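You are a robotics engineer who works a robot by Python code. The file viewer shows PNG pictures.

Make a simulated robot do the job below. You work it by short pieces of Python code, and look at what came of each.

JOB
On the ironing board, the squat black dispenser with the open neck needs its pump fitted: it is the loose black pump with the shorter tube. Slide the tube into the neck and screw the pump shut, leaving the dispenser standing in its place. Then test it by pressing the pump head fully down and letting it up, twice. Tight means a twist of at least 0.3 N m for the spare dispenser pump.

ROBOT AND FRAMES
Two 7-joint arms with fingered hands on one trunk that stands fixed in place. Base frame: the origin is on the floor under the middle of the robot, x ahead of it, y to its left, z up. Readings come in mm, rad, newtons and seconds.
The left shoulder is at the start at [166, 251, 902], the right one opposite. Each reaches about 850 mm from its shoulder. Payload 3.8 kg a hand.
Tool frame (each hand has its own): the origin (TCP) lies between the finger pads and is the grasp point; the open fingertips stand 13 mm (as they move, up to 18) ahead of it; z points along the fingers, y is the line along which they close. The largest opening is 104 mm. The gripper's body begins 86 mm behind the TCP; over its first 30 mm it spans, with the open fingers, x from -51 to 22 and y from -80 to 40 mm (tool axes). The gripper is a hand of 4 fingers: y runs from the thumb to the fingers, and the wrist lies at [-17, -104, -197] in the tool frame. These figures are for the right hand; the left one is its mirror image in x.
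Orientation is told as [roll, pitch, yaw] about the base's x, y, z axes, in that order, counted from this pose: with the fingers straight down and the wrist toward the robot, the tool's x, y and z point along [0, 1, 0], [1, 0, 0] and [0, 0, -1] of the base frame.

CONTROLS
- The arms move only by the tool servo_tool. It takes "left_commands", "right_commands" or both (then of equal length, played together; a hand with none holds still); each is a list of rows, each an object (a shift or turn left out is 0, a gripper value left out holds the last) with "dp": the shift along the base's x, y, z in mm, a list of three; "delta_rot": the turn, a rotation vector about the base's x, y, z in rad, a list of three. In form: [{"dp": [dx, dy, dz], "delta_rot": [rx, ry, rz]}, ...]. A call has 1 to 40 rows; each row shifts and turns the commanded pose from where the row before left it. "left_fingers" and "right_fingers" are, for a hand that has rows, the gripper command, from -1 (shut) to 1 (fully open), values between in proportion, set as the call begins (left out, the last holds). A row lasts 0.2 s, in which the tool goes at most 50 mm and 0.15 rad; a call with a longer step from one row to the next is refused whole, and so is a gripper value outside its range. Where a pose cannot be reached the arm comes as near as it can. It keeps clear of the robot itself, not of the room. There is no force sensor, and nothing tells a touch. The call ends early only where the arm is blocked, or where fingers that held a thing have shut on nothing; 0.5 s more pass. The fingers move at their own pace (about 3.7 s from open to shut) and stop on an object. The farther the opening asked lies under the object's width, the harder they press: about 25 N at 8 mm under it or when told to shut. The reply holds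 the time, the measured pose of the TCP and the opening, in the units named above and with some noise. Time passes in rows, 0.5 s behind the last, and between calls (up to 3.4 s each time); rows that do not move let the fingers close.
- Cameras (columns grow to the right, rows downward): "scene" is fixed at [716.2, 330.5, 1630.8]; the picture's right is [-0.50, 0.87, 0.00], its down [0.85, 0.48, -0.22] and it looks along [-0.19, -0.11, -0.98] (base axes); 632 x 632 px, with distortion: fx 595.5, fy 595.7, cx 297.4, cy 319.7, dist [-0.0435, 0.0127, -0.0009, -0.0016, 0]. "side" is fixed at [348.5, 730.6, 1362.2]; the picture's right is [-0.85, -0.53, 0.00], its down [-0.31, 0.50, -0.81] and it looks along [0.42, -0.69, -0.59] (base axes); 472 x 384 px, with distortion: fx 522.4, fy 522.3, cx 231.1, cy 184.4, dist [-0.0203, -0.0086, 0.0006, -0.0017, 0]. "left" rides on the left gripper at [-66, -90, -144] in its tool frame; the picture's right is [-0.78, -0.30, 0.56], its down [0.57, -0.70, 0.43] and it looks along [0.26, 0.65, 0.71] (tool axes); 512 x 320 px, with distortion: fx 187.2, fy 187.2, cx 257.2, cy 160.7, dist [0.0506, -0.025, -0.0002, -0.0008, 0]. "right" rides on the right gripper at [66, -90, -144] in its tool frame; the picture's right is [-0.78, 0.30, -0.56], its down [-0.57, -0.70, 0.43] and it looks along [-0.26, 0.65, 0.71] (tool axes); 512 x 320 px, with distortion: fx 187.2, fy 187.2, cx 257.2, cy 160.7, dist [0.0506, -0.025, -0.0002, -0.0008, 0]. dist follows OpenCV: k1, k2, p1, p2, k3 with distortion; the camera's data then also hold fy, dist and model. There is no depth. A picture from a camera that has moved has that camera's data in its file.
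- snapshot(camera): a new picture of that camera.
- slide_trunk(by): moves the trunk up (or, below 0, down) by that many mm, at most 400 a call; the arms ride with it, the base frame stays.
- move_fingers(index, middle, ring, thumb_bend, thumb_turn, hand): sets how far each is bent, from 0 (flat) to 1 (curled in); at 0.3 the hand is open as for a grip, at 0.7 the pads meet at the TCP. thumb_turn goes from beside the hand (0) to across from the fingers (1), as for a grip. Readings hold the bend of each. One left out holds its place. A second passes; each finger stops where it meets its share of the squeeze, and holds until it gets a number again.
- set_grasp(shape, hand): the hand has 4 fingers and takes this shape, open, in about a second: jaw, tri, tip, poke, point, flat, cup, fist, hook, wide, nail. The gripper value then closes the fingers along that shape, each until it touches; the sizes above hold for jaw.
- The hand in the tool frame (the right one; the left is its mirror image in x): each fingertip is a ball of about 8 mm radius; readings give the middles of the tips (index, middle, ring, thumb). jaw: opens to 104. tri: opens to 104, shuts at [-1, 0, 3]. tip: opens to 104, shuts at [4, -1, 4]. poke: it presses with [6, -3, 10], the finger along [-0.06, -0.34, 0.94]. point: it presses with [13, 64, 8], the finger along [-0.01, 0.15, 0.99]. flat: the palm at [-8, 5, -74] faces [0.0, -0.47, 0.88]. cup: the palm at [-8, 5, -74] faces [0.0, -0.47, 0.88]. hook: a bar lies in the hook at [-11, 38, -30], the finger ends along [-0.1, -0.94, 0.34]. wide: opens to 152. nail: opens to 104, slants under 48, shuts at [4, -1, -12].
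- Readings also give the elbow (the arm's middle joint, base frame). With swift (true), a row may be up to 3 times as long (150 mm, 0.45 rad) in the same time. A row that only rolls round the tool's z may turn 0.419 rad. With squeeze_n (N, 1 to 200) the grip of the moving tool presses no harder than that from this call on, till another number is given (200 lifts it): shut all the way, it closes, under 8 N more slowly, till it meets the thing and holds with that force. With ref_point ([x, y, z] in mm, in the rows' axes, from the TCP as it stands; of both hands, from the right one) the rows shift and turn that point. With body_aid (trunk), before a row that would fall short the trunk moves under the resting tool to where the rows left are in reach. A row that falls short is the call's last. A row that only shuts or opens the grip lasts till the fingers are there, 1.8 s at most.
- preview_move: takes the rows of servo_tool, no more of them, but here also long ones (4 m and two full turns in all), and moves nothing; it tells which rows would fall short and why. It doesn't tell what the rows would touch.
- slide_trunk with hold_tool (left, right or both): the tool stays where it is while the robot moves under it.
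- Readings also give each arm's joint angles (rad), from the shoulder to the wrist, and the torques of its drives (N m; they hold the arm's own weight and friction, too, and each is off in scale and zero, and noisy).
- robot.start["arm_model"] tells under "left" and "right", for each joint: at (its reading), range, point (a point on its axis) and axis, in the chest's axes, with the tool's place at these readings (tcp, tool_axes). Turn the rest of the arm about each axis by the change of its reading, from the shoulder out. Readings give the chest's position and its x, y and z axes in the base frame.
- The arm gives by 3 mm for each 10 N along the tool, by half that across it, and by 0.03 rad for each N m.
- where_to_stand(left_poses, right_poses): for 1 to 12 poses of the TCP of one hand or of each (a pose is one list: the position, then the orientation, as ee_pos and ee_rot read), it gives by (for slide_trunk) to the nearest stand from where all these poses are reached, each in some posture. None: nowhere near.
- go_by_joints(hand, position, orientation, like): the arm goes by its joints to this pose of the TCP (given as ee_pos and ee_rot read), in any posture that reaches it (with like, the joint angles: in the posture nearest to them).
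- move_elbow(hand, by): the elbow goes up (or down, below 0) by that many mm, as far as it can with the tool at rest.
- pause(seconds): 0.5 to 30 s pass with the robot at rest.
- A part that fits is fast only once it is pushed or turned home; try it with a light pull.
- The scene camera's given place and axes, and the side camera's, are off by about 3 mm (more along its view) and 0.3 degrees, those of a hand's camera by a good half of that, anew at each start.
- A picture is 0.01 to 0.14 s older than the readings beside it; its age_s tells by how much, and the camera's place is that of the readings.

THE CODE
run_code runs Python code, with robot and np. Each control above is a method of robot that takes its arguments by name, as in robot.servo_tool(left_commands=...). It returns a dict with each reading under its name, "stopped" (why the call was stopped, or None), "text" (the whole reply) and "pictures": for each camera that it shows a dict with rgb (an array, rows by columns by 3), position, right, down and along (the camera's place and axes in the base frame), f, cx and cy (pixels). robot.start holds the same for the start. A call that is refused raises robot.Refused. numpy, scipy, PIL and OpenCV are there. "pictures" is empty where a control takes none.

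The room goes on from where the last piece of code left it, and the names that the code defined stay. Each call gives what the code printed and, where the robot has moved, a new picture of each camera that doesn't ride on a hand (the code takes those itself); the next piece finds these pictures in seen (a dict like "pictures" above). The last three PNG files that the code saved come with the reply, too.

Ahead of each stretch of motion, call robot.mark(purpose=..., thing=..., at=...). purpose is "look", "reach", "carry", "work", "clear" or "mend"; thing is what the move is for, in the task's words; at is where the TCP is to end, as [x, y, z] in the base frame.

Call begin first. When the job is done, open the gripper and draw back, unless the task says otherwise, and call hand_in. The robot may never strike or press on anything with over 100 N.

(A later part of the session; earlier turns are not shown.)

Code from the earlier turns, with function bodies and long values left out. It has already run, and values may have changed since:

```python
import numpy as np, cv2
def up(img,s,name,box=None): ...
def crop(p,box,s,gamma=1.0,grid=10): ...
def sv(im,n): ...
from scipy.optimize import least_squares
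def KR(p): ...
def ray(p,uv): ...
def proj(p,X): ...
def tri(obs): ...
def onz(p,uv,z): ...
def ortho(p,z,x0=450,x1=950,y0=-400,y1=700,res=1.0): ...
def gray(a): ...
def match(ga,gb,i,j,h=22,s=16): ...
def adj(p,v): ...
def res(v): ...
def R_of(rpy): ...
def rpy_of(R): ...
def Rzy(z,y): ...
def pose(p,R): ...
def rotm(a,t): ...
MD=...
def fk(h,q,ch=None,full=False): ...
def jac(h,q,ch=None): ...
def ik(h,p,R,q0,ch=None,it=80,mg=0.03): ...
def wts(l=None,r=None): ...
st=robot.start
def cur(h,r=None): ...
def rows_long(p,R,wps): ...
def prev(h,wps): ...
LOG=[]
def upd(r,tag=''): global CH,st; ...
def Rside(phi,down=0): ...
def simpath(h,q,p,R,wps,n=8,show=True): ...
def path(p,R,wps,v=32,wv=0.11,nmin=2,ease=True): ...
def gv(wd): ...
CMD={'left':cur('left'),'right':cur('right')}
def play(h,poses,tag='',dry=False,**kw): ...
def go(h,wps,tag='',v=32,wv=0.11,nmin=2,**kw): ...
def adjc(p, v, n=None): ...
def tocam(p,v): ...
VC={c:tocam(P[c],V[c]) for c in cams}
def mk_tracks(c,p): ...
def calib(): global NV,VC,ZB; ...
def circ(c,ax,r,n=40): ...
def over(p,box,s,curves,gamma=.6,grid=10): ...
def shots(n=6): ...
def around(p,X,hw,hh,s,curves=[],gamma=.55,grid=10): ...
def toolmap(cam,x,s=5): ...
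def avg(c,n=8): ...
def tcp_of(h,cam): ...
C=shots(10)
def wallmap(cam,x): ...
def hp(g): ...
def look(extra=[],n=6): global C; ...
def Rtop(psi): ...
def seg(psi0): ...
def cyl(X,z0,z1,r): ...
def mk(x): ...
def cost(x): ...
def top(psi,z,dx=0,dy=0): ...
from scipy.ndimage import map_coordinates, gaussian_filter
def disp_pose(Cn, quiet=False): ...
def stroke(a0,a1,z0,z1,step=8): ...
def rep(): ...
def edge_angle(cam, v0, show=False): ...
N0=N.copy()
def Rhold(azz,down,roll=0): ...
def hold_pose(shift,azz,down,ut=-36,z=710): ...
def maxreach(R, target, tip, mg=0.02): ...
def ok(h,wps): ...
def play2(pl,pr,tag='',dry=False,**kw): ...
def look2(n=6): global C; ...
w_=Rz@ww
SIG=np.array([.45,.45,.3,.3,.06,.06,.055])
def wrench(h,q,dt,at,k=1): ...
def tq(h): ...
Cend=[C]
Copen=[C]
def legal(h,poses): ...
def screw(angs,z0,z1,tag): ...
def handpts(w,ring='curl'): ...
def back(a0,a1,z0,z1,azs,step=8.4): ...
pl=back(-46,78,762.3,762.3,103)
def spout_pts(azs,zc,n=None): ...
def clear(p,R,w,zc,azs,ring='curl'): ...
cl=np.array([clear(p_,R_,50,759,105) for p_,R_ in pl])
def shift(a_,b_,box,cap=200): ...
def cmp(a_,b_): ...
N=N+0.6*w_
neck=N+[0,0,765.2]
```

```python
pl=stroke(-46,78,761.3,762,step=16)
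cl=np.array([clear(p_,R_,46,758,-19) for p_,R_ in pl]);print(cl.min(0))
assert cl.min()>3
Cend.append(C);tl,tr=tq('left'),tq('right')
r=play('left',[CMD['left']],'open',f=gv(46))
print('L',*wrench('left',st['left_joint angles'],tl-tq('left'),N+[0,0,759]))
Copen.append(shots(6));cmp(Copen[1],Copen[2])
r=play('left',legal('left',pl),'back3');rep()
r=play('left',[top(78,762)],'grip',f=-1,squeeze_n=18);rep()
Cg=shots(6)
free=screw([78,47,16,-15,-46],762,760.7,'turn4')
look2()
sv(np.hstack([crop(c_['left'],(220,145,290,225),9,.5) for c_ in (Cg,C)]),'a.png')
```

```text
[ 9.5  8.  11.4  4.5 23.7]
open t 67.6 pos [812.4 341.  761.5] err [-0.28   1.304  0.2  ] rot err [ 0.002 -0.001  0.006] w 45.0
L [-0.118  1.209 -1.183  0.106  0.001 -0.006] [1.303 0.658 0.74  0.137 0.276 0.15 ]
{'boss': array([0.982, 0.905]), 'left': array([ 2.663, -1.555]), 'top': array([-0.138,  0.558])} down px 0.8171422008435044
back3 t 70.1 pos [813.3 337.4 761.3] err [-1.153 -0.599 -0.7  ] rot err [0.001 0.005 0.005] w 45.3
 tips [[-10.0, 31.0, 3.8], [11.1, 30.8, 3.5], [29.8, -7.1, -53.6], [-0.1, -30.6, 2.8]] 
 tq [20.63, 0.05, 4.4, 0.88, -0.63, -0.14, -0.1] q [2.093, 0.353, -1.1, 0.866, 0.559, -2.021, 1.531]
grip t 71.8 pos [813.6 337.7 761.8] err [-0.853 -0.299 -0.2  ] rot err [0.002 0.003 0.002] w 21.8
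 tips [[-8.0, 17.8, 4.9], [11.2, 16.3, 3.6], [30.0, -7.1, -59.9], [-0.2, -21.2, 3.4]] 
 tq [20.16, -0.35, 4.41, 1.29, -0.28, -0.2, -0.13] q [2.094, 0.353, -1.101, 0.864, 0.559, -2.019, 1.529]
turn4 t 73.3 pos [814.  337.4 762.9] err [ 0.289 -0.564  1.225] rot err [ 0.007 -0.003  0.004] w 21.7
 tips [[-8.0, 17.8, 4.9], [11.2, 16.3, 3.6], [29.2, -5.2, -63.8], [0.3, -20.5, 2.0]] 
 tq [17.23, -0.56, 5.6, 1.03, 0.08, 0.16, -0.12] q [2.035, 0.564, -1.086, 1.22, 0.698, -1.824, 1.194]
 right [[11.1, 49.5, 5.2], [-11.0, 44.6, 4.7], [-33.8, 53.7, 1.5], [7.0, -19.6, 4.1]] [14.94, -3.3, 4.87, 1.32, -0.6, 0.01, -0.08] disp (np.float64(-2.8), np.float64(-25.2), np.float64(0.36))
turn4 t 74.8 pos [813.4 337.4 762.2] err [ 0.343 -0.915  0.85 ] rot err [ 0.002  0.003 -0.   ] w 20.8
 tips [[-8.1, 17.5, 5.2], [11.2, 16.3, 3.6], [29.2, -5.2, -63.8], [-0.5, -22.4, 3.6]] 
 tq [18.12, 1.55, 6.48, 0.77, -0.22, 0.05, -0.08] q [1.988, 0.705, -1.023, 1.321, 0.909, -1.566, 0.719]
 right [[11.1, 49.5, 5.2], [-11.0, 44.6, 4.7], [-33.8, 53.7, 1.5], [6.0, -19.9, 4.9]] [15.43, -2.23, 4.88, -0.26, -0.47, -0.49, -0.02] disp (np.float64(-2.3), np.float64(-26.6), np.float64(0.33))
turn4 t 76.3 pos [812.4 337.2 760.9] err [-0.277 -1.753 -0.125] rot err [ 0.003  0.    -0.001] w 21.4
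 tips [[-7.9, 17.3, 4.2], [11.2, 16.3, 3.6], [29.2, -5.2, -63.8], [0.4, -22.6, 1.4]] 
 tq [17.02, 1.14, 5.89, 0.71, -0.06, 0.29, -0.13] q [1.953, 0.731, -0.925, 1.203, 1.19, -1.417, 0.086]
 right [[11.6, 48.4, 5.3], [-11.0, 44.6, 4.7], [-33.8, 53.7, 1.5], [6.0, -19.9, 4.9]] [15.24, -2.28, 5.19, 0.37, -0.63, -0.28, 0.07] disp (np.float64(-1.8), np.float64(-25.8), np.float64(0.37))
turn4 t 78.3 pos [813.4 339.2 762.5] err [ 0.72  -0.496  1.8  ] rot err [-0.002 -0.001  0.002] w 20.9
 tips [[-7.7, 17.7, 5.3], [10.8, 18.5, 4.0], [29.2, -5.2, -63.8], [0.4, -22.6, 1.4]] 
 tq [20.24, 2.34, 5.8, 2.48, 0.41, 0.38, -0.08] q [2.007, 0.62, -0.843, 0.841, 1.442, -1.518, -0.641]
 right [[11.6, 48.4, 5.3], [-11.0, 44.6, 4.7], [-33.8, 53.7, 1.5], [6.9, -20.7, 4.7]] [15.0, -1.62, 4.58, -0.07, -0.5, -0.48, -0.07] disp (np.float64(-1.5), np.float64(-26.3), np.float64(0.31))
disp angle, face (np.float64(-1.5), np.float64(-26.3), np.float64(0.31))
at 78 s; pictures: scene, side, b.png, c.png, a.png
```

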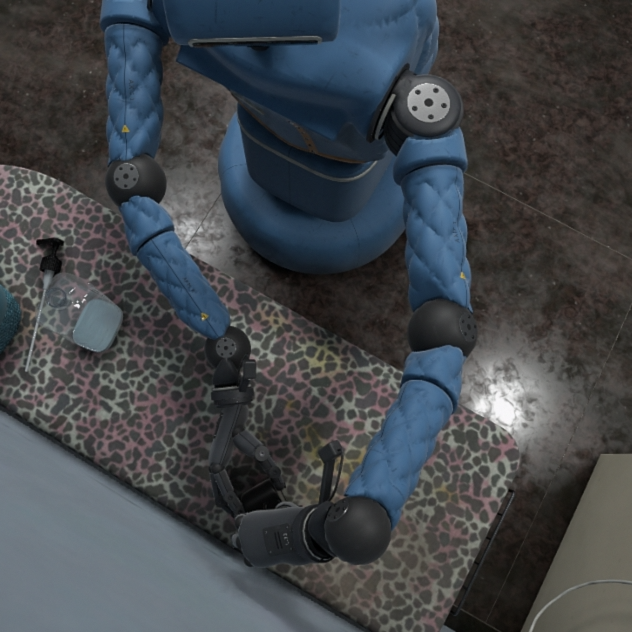

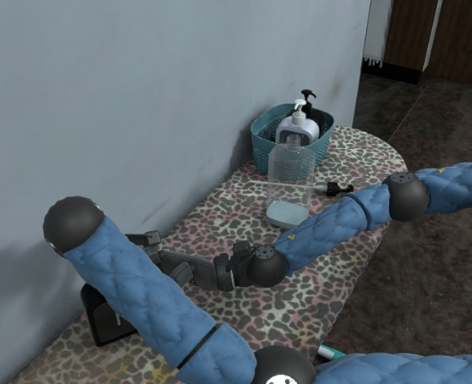

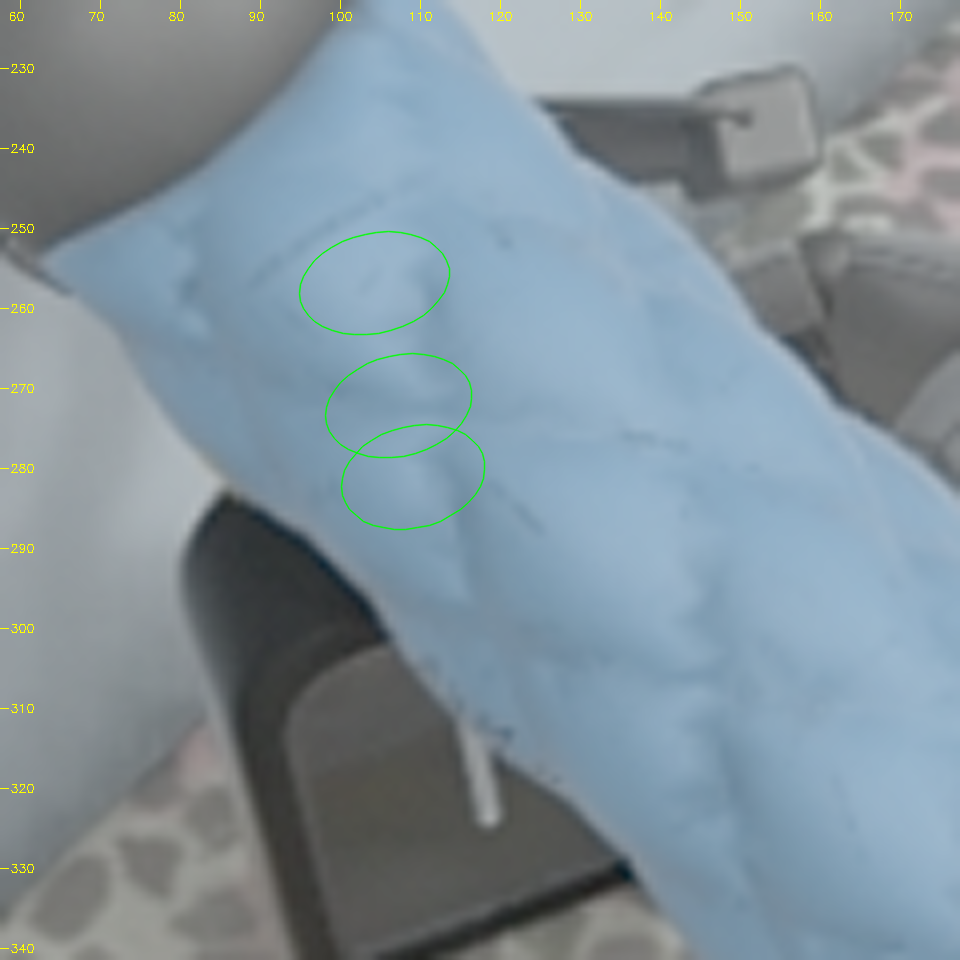

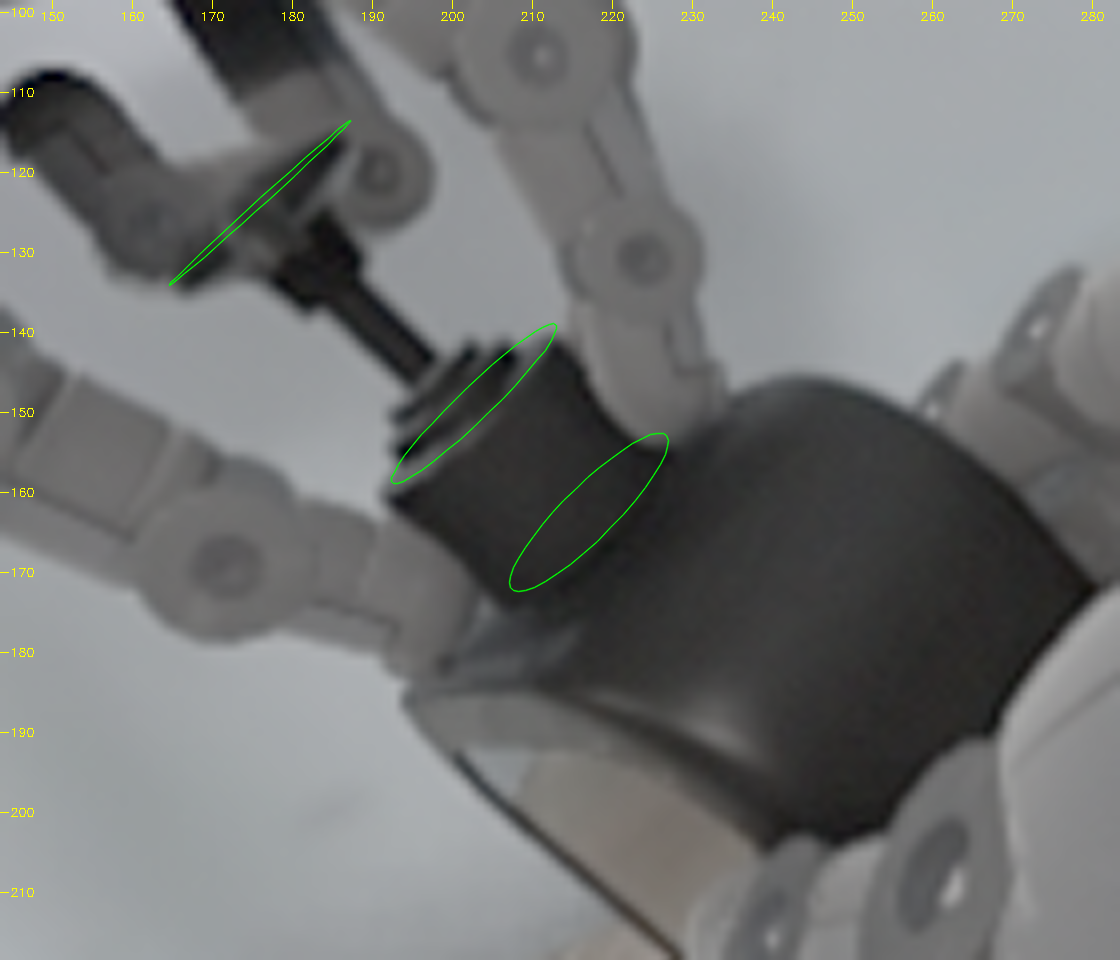

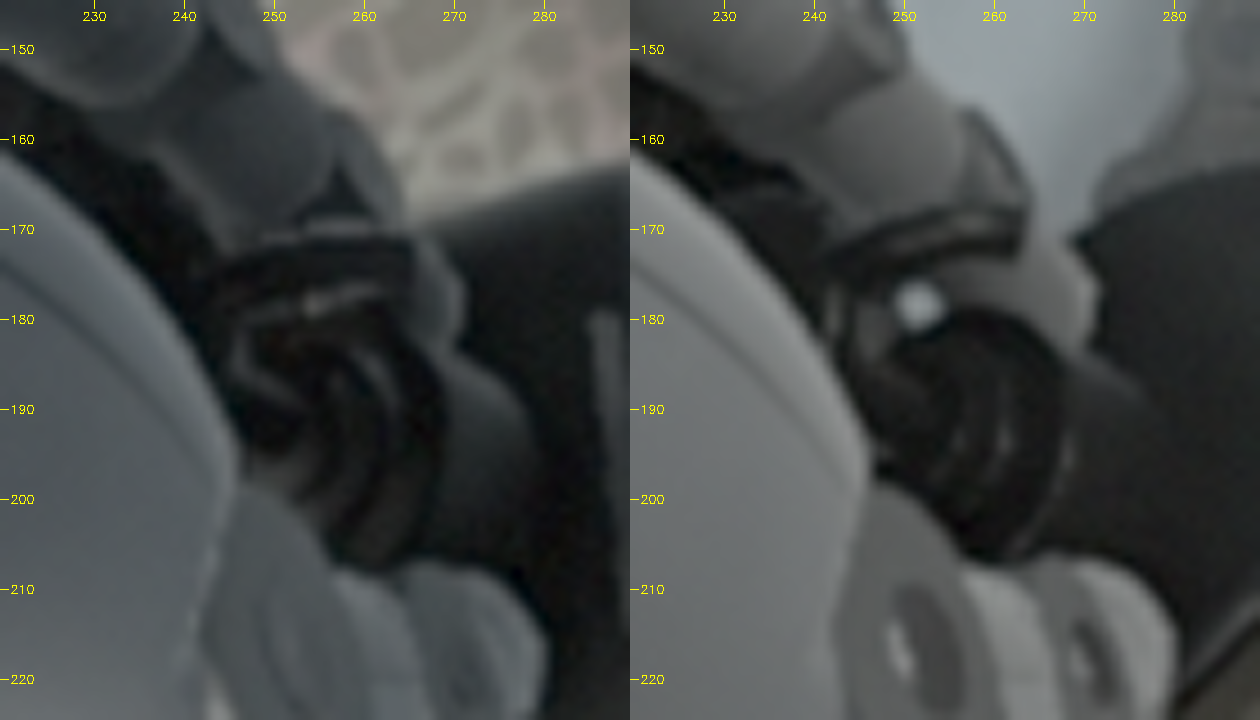

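```python
pl=stroke(-46,78,760.7,761.5,step=16)
cl=np.array([clear(p_,R_,54,757,-138) for p_,R_ in stroke(-46,78,760.7,761.5,step=5)]);print(cl.min(0),clear(*top(78,761.5),22,757,-138))
assert cl.min()>1.5
Cend.append(C);tl,tr=tq('left'),tq('right')
r=play('left',[CMD['left']],'open',f=gv(56))
print('L',*wrench('left',st['left_joint angles'],tl-tq('left'),N+[0,0,758]))
Copen.append(shots(6));cmp(Copen[2],Copen[3])
r=play('left',legal('left',pl),'back4');rep()
r=play('left',[top(78,761.5)],'grip',f=-1,squeeze_n=18);rep()
Cg=shots(6)
free=screw([78,47,16,-15,-46],761.5,760.3,'turn5')
look2()
```

```text
[13.3  8.   2.   4.  21.7] [-1.8  7.6  6.8  4.5 54.5]
open t 80.5 pos [812.2 340.1 761.6] err [-0.48   0.404  0.9  ] rot err [-0.002 -0.001  0.002] w 55.7
L [-1.387  1.531  3.027  0.097 -0.01  -0.019] [1.302 0.658 0.74  0.137 0.276 0.148]
{'boss': array([0.842, 0.604]), 'left': array([-2.883,  2.254]), 'top': array([ 2.183, -0.747])} down px 0.7144606728671279
back4 t 82.8 pos [814.8 336.8 762.5] err [ 0.347 -1.199  1.   ] rot err [0.007 0.004 0.005] w 55.7
 tips [[-10.2, 36.3, 3.7], [11.4, 36.0, 3.1], [30.8, -7.2, -53.4], [0.2, -37.3, 2.3]] 
 tq [19.6, 0.89, 4.74, 1.02, -0.62, 0.0, -0.07] q [2.101, 0.349, -1.119, 0.859, 0.572, -2.016, 1.538]
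grip t 85.1 pos [814.  337.6 761.7] err [-0.453 -0.399  0.2  ] rot err [0.    0.007 0.002] w 23.8
 tips [[-9.4, 18.9, 4.9], [10.2, 18.5, 4.5], [29.6, -6.9, -60.7], [-0.5, -20.5, 2.1]] 
 tq [20.22, -0.06, 4.51, 1.27, -0.45, -0.08, -0.05] q [2.1, 0.351, -1.117, 0.86, 0.576, -2.016, 1.534]
turn5 t 86.5 pos [812.9 338.  762.4] err [-0.811  0.036  1.2  ] rot err [ 0.006  0.004 -0.001] w 23.1
 tips [[-9.3, 20.0, 4.0], [10.2, 18.5, 4.5], [30.0, -4.0, -64.7], [-2.6, -19.5, 1.9]] 
 tq [18.55, 0.18, 6.29, 1.17, -0.3, 0.23, -0.17] q [2.039, 0.567, -1.094, 1.22, 0.71, -1.824, 1.194]
 right [[10.1, 48.5, 4.1], [-11.0, 44.6, 4.7], [-33.8, 53.7, 1.5], [6.1, -20.0, 4.0]] [14.92, -3.46, 4.92, 0.42, -0.63, -0.15, -0.06] disp (np.float64(-3.5), np.float64(-25.1), np.float64(0.34))
turn5 t 87.9 pos [811.1 337.6 761. ] err [-1.957 -0.715  0.1  ] rot err [ 0.009 -0.004  0.013] w 22.3
 tips [[-9.2, 20.7, 3.8], [10.9, 16.1, 3.8], [30.1, -4.0, -64.5], [-4.4, -18.9, 2.3]] 
 tq [16.22, 0.31, 6.2, 1.57, 0.3, 0.32, -0.45] q [1.998, 0.71, -1.044, 1.335, 0.906, -1.566, 0.745]
 right [[10.1, 48.5, 4.1], [-11.3, 44.6, 4.1], [-33.8, 53.7, 1.5], [6.1, -20.0, 4.0]] [14.39, -3.49, 4.6, 0.98, -0.48, 0.09, -0.03] disp (np.float64(-7.2), np.float64(-23.0), np.float64(0.35))
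resistance
disp angle, face (np.float64(-7.2), np.float64(-23.0), np.float64(0.35))
at 88 s; pictures: scene, side, a.png, b.png, c.png
```

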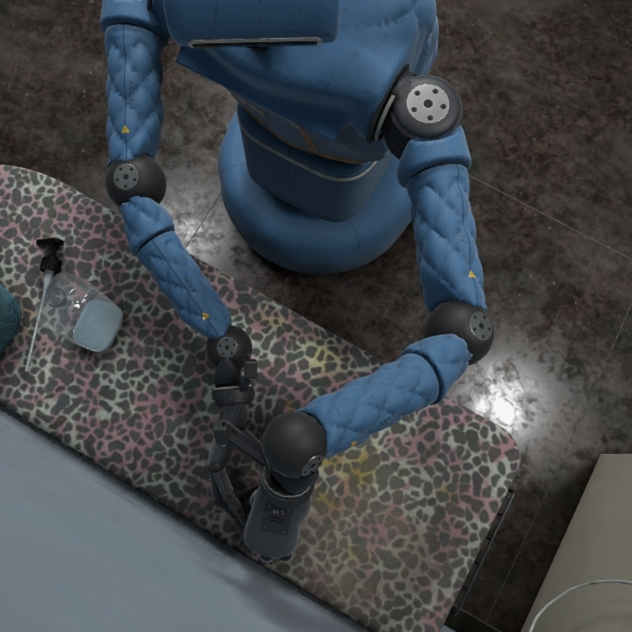

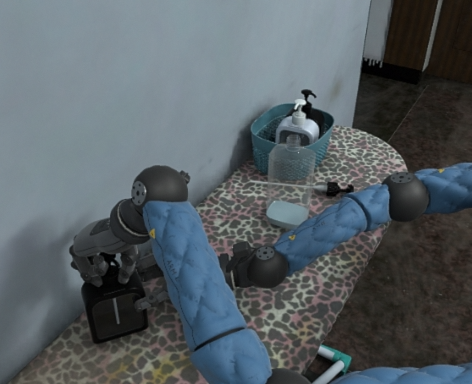

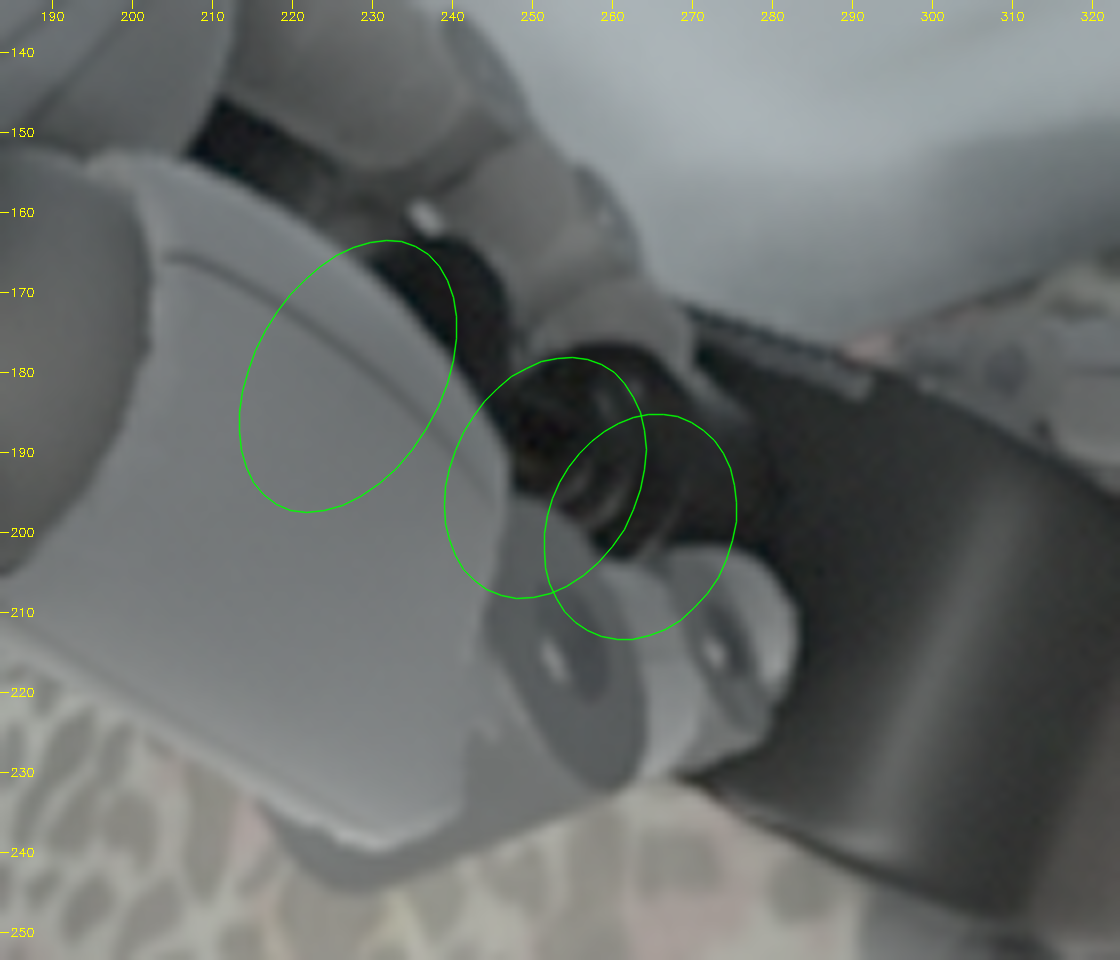

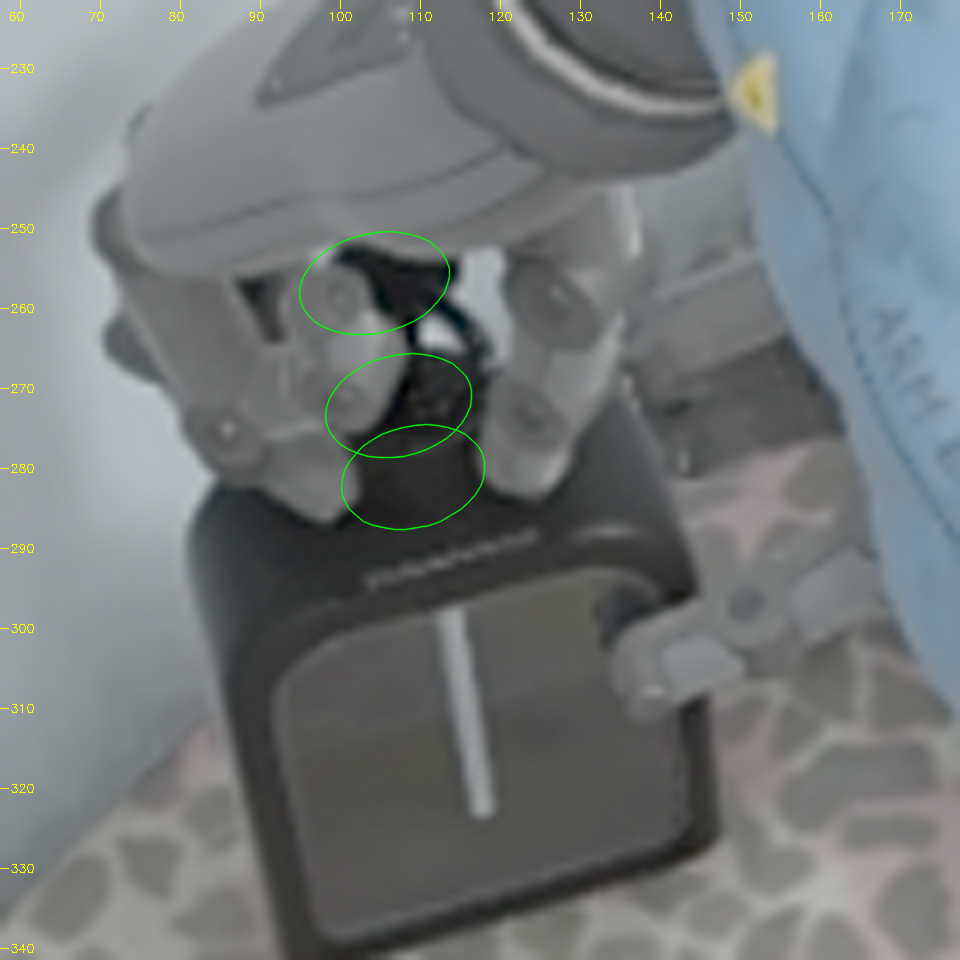

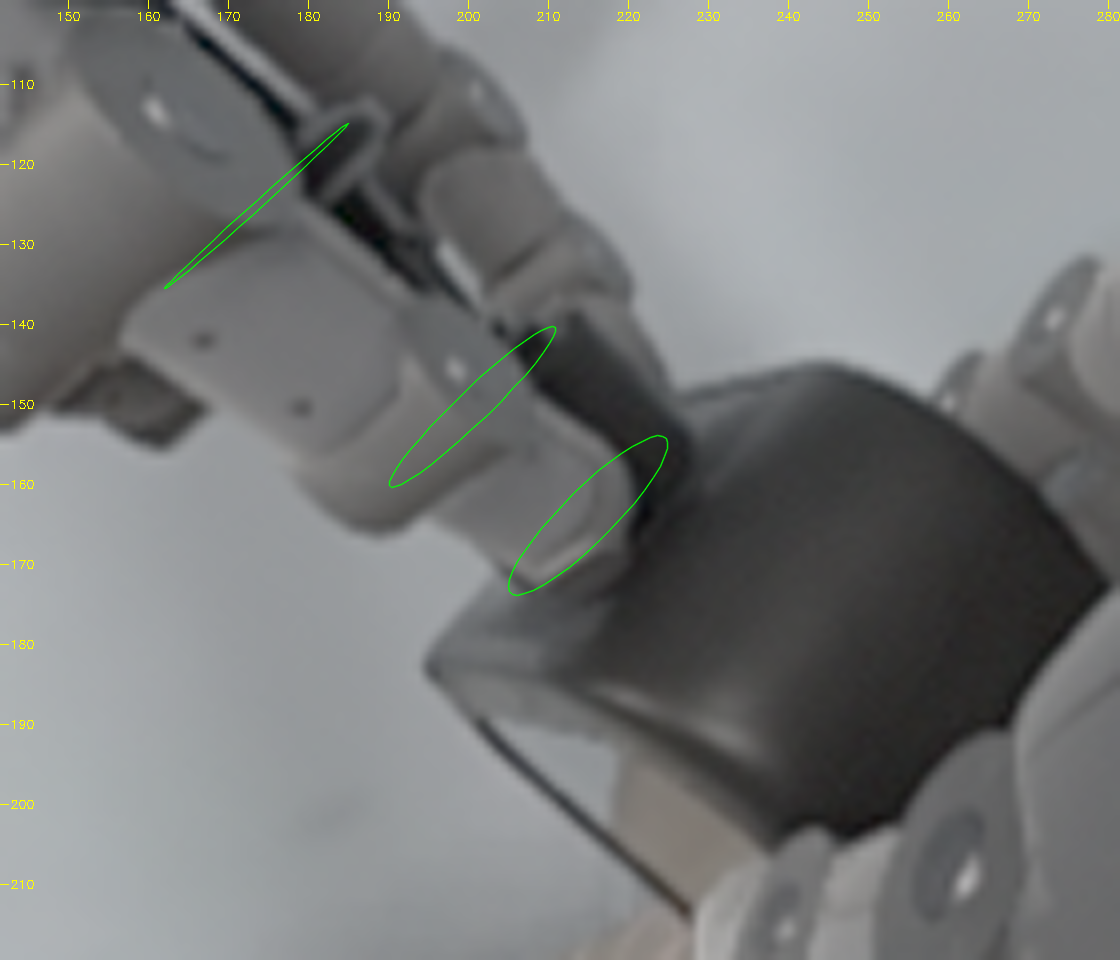

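```python
TL=[tq('left')];TR=[tq('right')]
for i in range(2):
    r=upd(robot.pause(seconds=.5),'hold');TL.append(tq('left'));TR.append(tq('right'));print(r['left_joint torques'],r['left_ee_rot'],r['left_fingertips'][3])
# gravity model of the left arm from free-air readings
def regress(h,q,ch):
    m=MD[h];R=ch[1].copy();t=ch[0].copy();pts=[];axs=[];Rs=[]
    for i in range(7):
        pts.append((R@m['pt'][i]+t)/1000);axs.append(R@m['ax'][i]);Ri=rotm(m['ax'][i],q[i]-m['at'][i]);t=t+R@(m['pt'][i]-Ri@m['pt'][i]);R=R@Ri;Rs.append(R)
    A=np.zeros((7,28));g=np.array([0,0,9.81])
    for i in range(7):
        for j in range(i,7): A[i,3*j:3*j+3]=np.cross(g,axs[i])@Rs[j]
        A[i,21+i]=1
    return A
chof=lambda d:(np.array(d['chest position']),np.array(d['chest axes']).T)
FREE=[robot.start]+[d for tag,d in LOG if tag in('','prepick','down','carry','insert1','open','regrip') or tag.startswith('back')]
A=np.vstack([regress('left',d['left_joint angles'],chof(d))/SIG[:,None] for d in FREE]);b=np.concatenate([np.array(d['left_joint torques'])/SIG for d in FREE])
GP=np.linalg.solve(A.T@A+np.diag([.05]*21+list(1/SIG**2/4)),A.T@b)
print(len(FREE),'resid',((A@GP-b).reshape(-1,7)*SIG).std(0))
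def ext(d,t=None): return (np.array(d['left_joint torques']) if t is None else t)-regress('left',d['left_joint angles'],chof(d))@GP
for tag,d in LOG:
    if tag.startswith('turn') or tag=='hold':
        W,sd=wrench('left',d['left_joint angles'],ext(d),np.array(d['left_ee_pos'])+[1,.5,-3],.75);print(tag,round(np.degrees(d['left_ee_rot'][2])),W,'J7',ext(d)[6].round(2))
print(*wrench('left',st['left_joint angles'],ext(st,np.mean(TL,0)),np.array(st['left_ee_pos'])+[2,-1,-3],.5))
```

```text
[16.63, -0.31, 5.93, 1.2, 0.25, 0.17, -0.37] [0.006, -0.005, 0.293] [-3.9, -19.2, 1.8]
[16.08, 0.01, 6.32, 1.7, 0.41, 0.42, -0.32] [0.01, -0.005, 0.291] [4.2, -18.9, 1.6]
17 resid [0.316 0.332 0.142 0.136 0.046 0.061 0.029]
turn1a 20 [-0.82  -0.213 -3.709 -0.088 -0.219 -0.12 ] J7 -0.05
turnback 61 [ 0.586  0.452 -0.773 -0.057  0.042 -0.02 ] J7 -0.01
turn1b 25 [-3.072 -0.233 -3.872 -0.078 -0.075 -0.125] J7 -0.15
turn1c -46 [-1.096  0.485 -3.671  0.093  0.283 -0.158] J7 -0.08
turn2 38 [-3.254 -0.209  0.152 -0.153 -0.117 -0.159] J7 -0.11
turn2 -4 [-0.824 -0.073  2.209  0.067  0.397 -0.058] J7 -0.06
turn2 -46 [-1.828  1.189  1.11   0.186  0.16  -0.001] J7 -0.01
turn3 36 [ 0.083  0.477 -0.006  0.082  0.123  0.141] J7 0.02
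turn3 -5 [ 1.462  1.801  0.755 -0.021  0.337 -0.127] J7 -0.12
turn3 -46 [ 0.034  1.073 -0.813  0.169  0.081  0.002] J7 -0.08
turn4 47 [-0.542 -2.178 -2.231 -0.081  0.093 -0.063] J7 -0.07
turn4 16 [-2.286  0.144  0.358 -0.088  0.098 -0.014] J7 -0.03
turn4 -15 [ 0.551  0.166 -1.157  0.07   0.322 -0.086] J7 -0.08
turn4 -46 [-1.825  1.337  2.529  0.027 -0.147  0.043] J7 -0.03
turn5 47 [-1.059 -0.926  0.034 -0.117 -0.024 -0.195] J7 -0.12
turn5 17 [-2.814 -1.054 -2.182 -0.098 -0.182 -0.552] J7 -0.4
hold 17 [-1.627 -1.838 -1.631  0.085  0.194 -0.3  ] J7 -0.32
hold 17 [-2.715 -1.71  -2.326 -0.153 -0.235 -0.467] J7 -0.27
[-2.577 -1.506 -2.11  -0.064 -0.122 -0.439] [0.832 0.356 0.418 0.074 0.194 0.054]
at 89 s; pictures: scene, side
```

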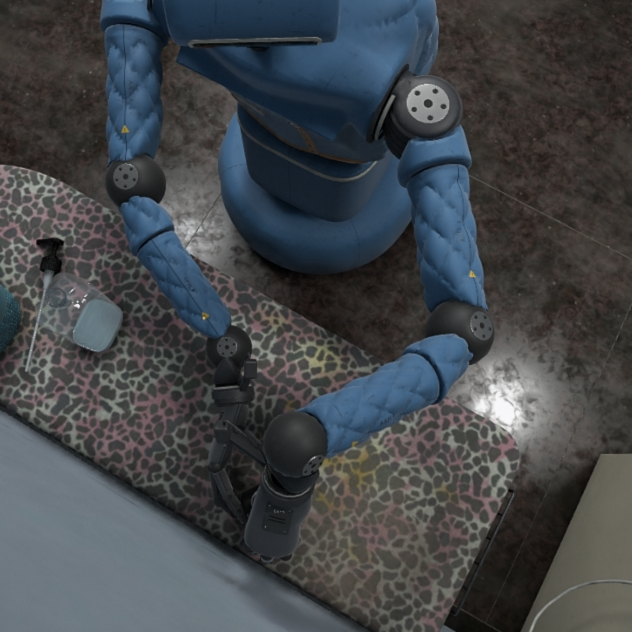

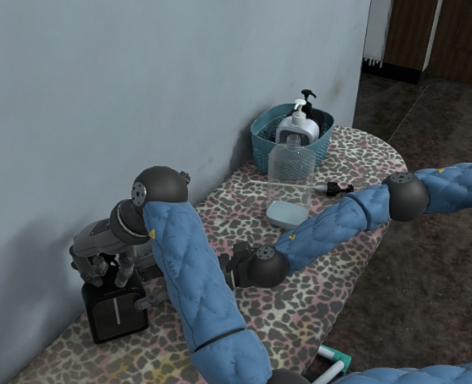

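```python
Ct=C;look2();print(st['left_bend'],st['left_fingertips'],LOG[-2][1]['left_bend'])
sv(np.hstack([crop(c_['left'],(220,145,300,245),8,.5) for c_ in (Ct,C)]),'a.png')
sv(np.hstack([over(c_['side'],(90,240,135,295),12,[spout_pts(a_,757,N+[1.3,-2,0]) for a_ in (150,170,190)],.5) for c_ in (Ct,C)]),'b.png')
```

```text
disp angle, face (np.float64(-6.6), np.float64(-23.7), np.float64(0.31))
[0.6, 0.64, 1.0, 0.6, 1.0] [[-9.2, 20.7, 3.8], [11.0, 16.1, 3.9], [30.1, -4.0, -64.5], [4.2, -18.9, 1.6]] [0.6, 0.63, 1.0, 0.6, 0.99]
at 89 s; pictures: c.png, a.png, b.png
```

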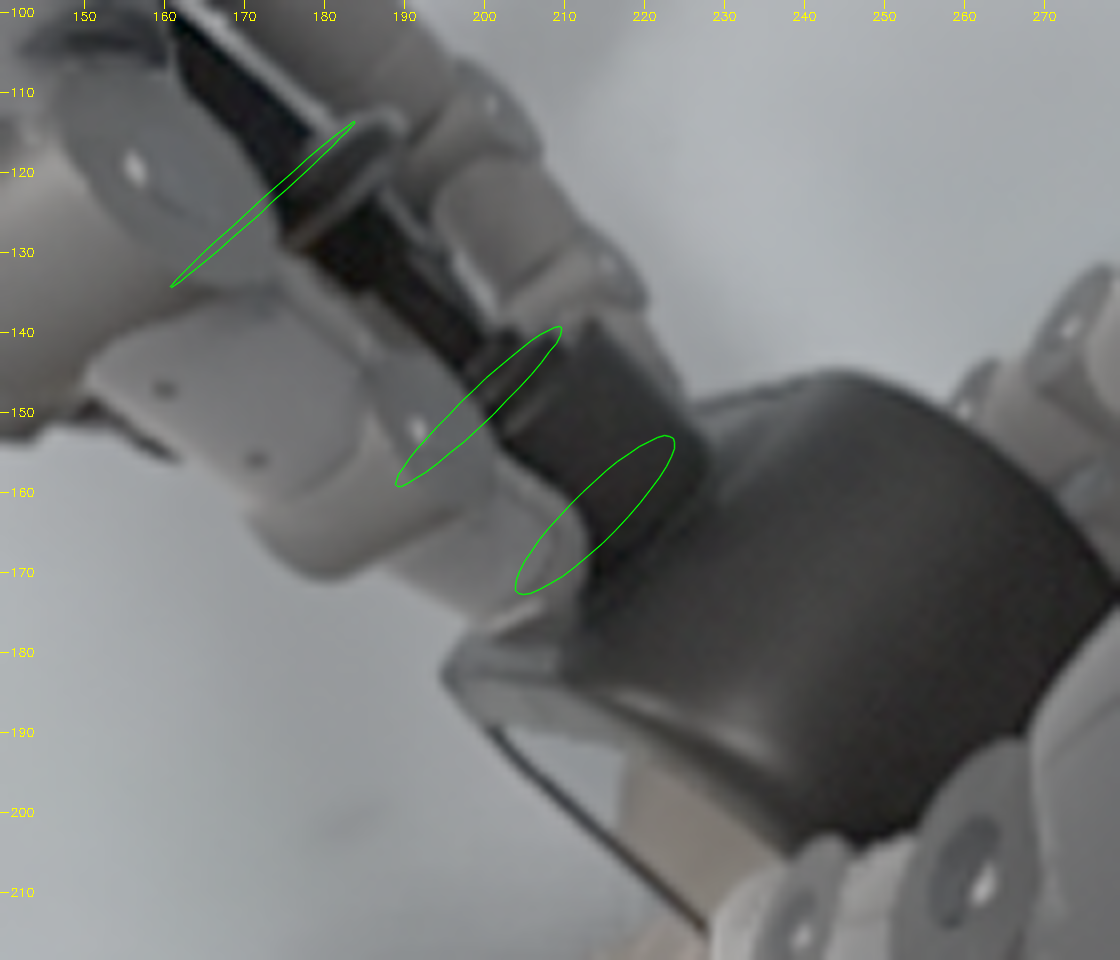

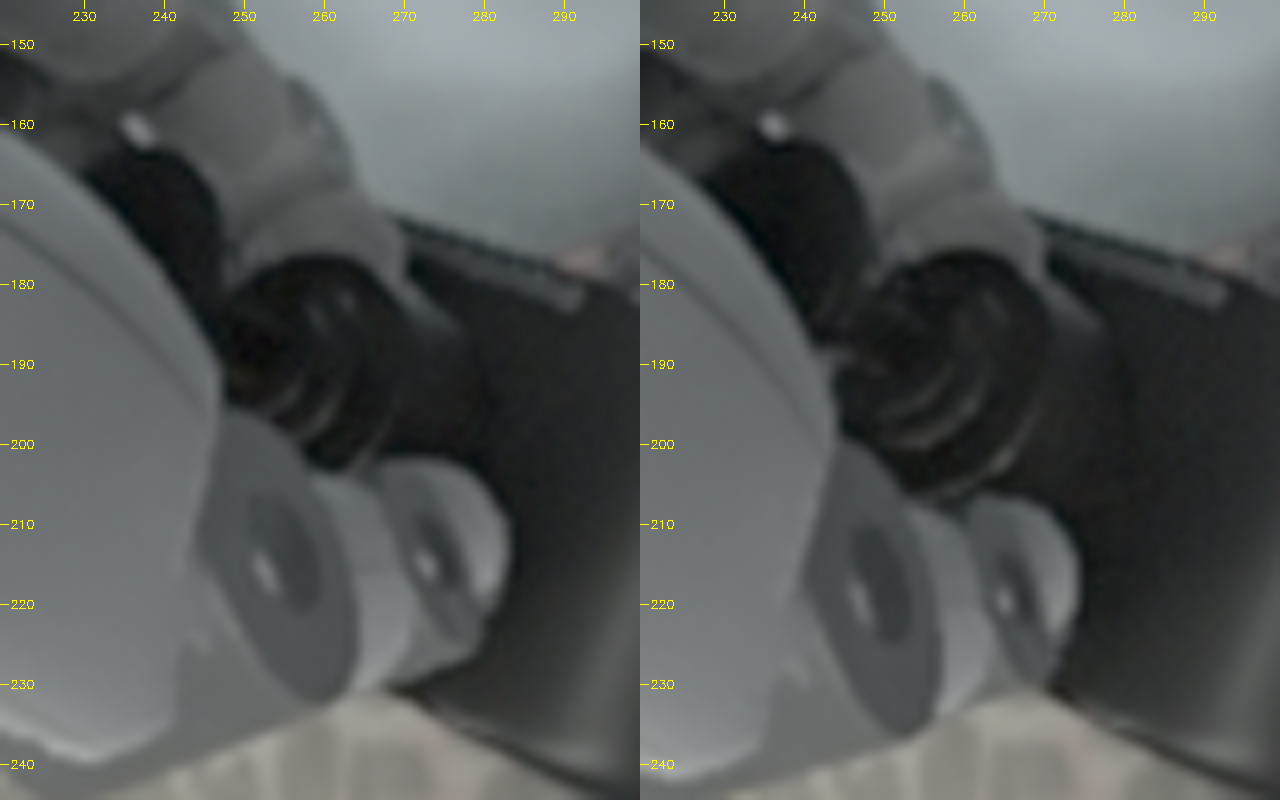

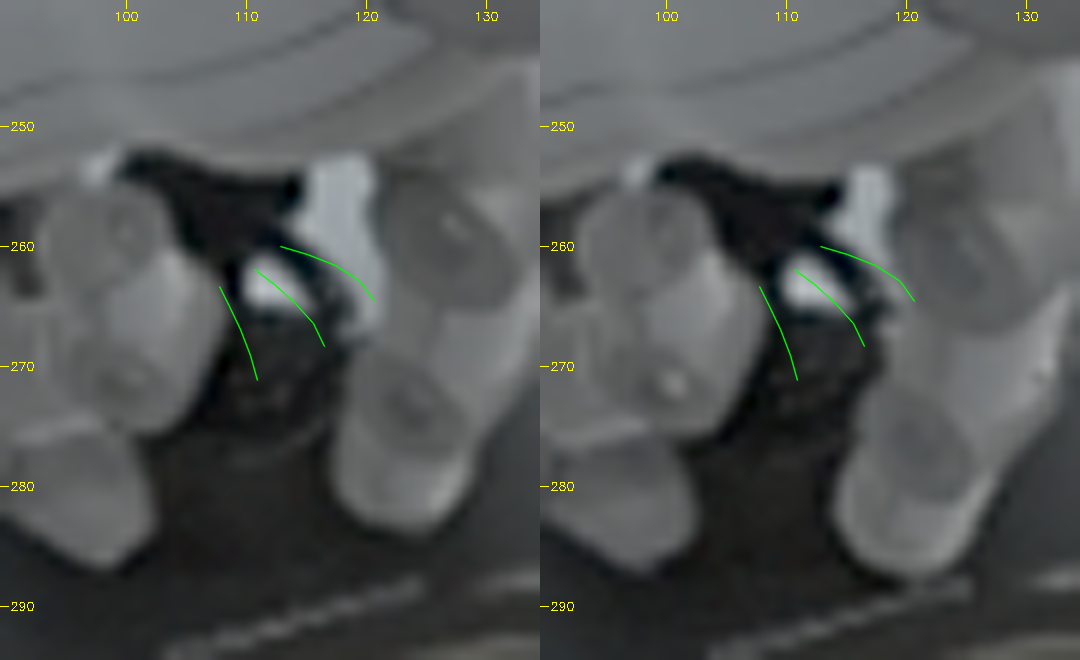

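```python
print([ (a_,clear(*top(a_,761),22,756.5,177)) for a_ in (35,40,45)])
r=play('left',[CMD['left']],'open',f=gv(42));rep();print(ext(st))
Cbefore=shots(8)
r=play('left',legal('left',stroke(16,40,760.9,761,step=16)),'back5');rep()
look2(8);Cb2=C
cv=[circ(N+[0,0,z],[0,0,1],13.6) for z in (746.5,766.5,800)]
sv(around(C['left'],neck,40,40,12,cv,.45),'a.png');sv(around(C['right'],neck+[0,0,10],40,40,12,cv,.45),'c.png')
```

```text
[(35, array([-1.8,  7.6,  7.7,  4. , 31.6])), (40, array([-1.8,  7.6,  7.9,  4. , 33.2])), (45, array([-1.8,  7.6,  6. ,  4. , 35.1]))]
open t 90.4 pos [811.  336.8 760.8] err [-2.057 -1.515 -0.1  ] rot err [ 0.008 -0.002  0.001] w 41.6
 tips [[-9.5, 28.2, 4.5], [11.2, 28.8, 4.2], [29.6, -7.4, -53.6], [1.0, -30.4, 2.6]] 
 tq [18.04, 1.46, 6.68, 0.49, -0.5, 0.45, -0.04] q [1.997, 0.714, -1.042, 1.337, 0.915, -1.56, 0.735]
[ 0.266  0.305 -0.086 -0.151  0.013 -0.03   0.009]
back5 t 91.6 pos [812.5 337.4 761.7] err [-1.048 -0.611  0.7  ] rot err [0.001 0.003 0.001] w 41.3
 tips [[-9.5, 28.2, 4.5], [11.2, 28.8, 4.2], [29.6, -7.4, -53.6], [1.0, -30.4, 2.6]] 
 tq [18.5, 0.76, 6.24, 0.61, -0.62, 0.32, -0.08] q [2.037, 0.613, -1.101, 1.264, 0.766, -1.756, 1.112]
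disp angle, face (np.float64(-2.5), np.float64(-26.1), np.float64(0.41))
at 92 s; pictures: scene, side, b.png, a.png, c.png
```

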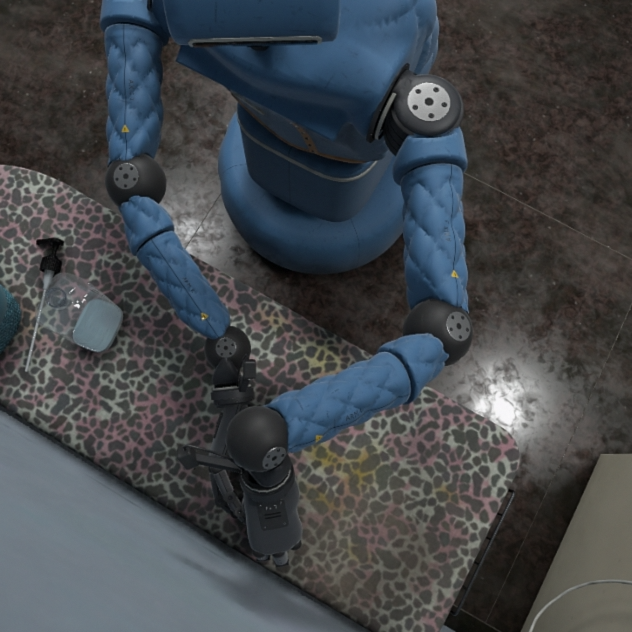

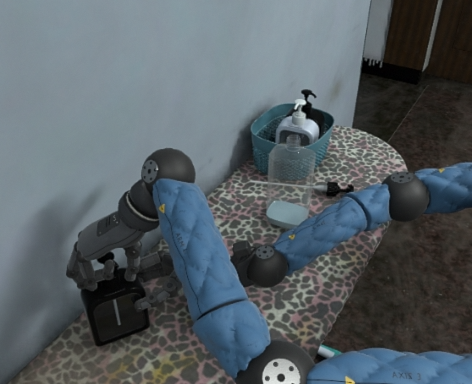

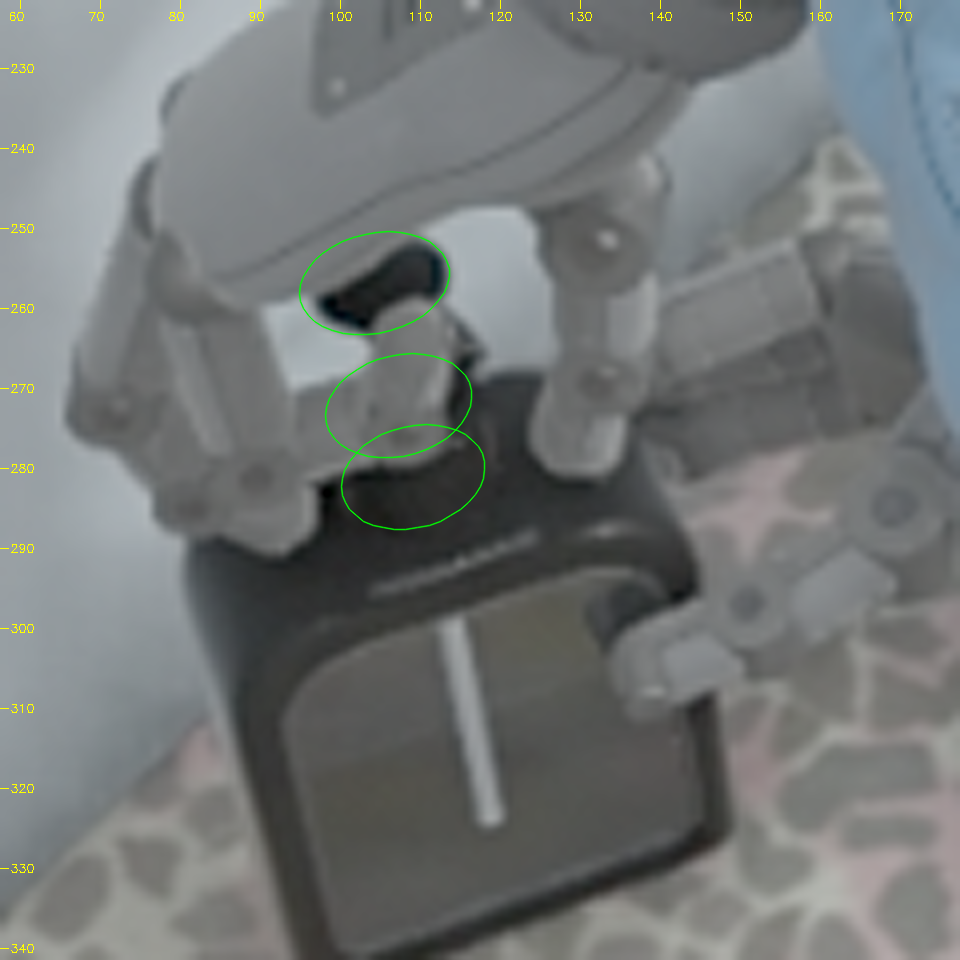

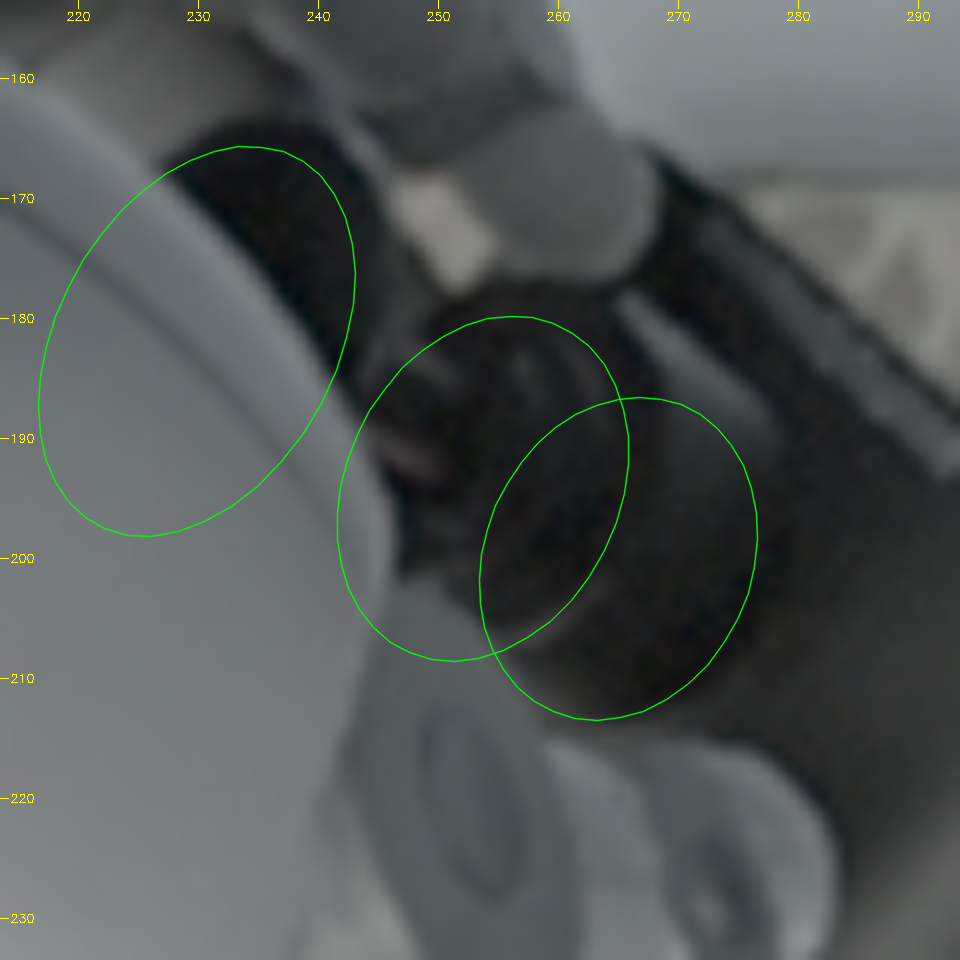

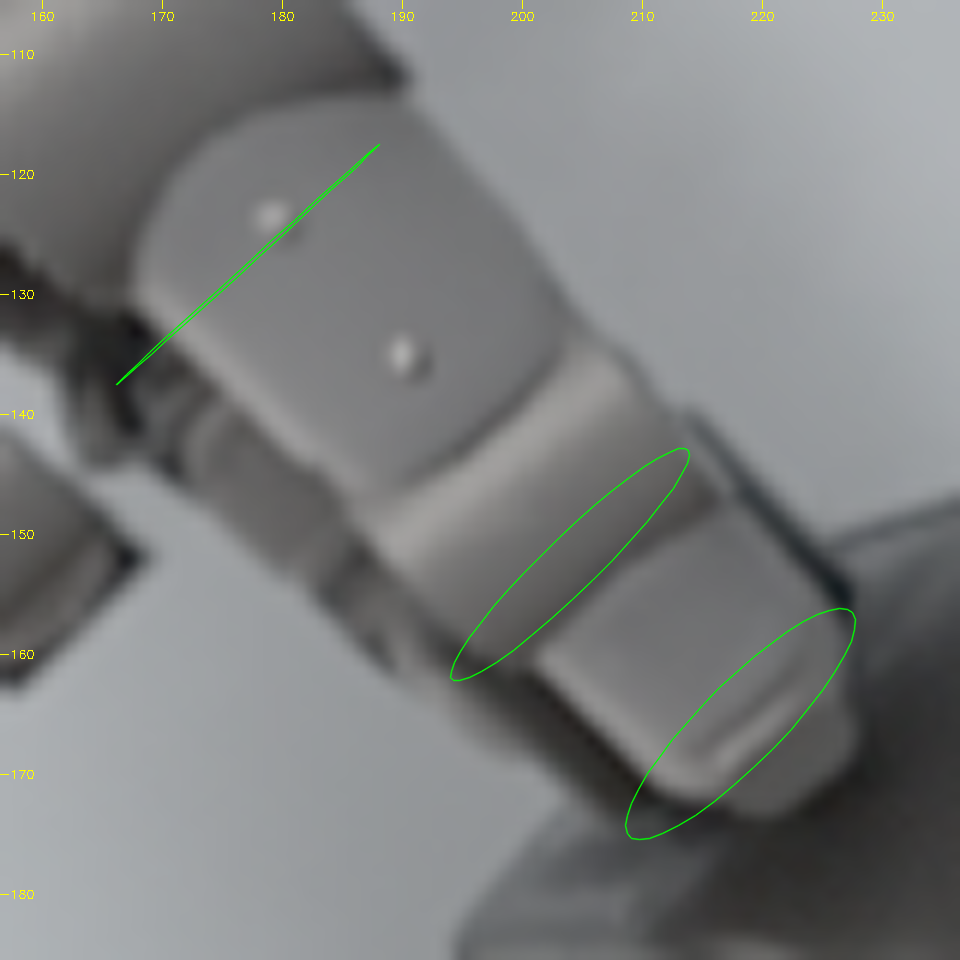

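```python
N=N+[.6,0,0];neck=N+[0,0,765.2]
def twist():
    W,sd=wrench('left',st['left_joint angles'],ext(st),np.array(st['left_ee_pos'])+[1.5,-.5,-3],.75)
    an=edge_angle(adjc(avg('side',4),VC['side']),[*(N-N0)[:2],-4]);print(' wrench',W,'J7',ext(st)[6].round(2),'disp',an,'tips',st['left_fingertips']);return W[5],an[0]
r=play('left',[top(40,761.5)],'grip',f=-1,squeeze_n=25);twist()
r=play('left',stroke(40,22,761.5,761.2,step=4.5),'turn6');twist()
look2(8)
```

```text
grip t 93.3 pos [813.7 337.2 762.2] err [-0.448 -0.811  0.7  ] rot err [-0.001  0.002 -0.003] w 21.9
 wrench [-0.563 -0.957  0.491 -0.082  0.189  0.066] J7 0.02 disp (np.float64(-2.3), np.float64(-26.7), np.float64(0.36)) tips [[-8.1, 18.6, 4.4], [11.3, 18.4, 4.0], [29.7, -7.6, -59.9], [1.1, -19.6, 1.7]]
turn6 t 94.8 pos [814.7 337.4 760.6] err [ 0.933 -0.82  -0.6  ] rot err [0.007 0.004 0.015] w 20.5
 wrench [ 0.835 -2.189 -1.835  0.174  0.222 -0.081] J7 -0.15 disp (np.float64(-5.2), np.float64(-24.4), np.float64(0.34)) tips [[-8.9, 20.0, 3.8], [11.1, 17.3, 3.4], [30.8, -4.9, -65.5], [-4.1, -18.6, 1.8]]
disp angle, face (np.float64(-5.2), np.float64(-24.4), np.float64(0.35))
at 95 s; pictures: scene, side, a.png, b.png, c.png
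```

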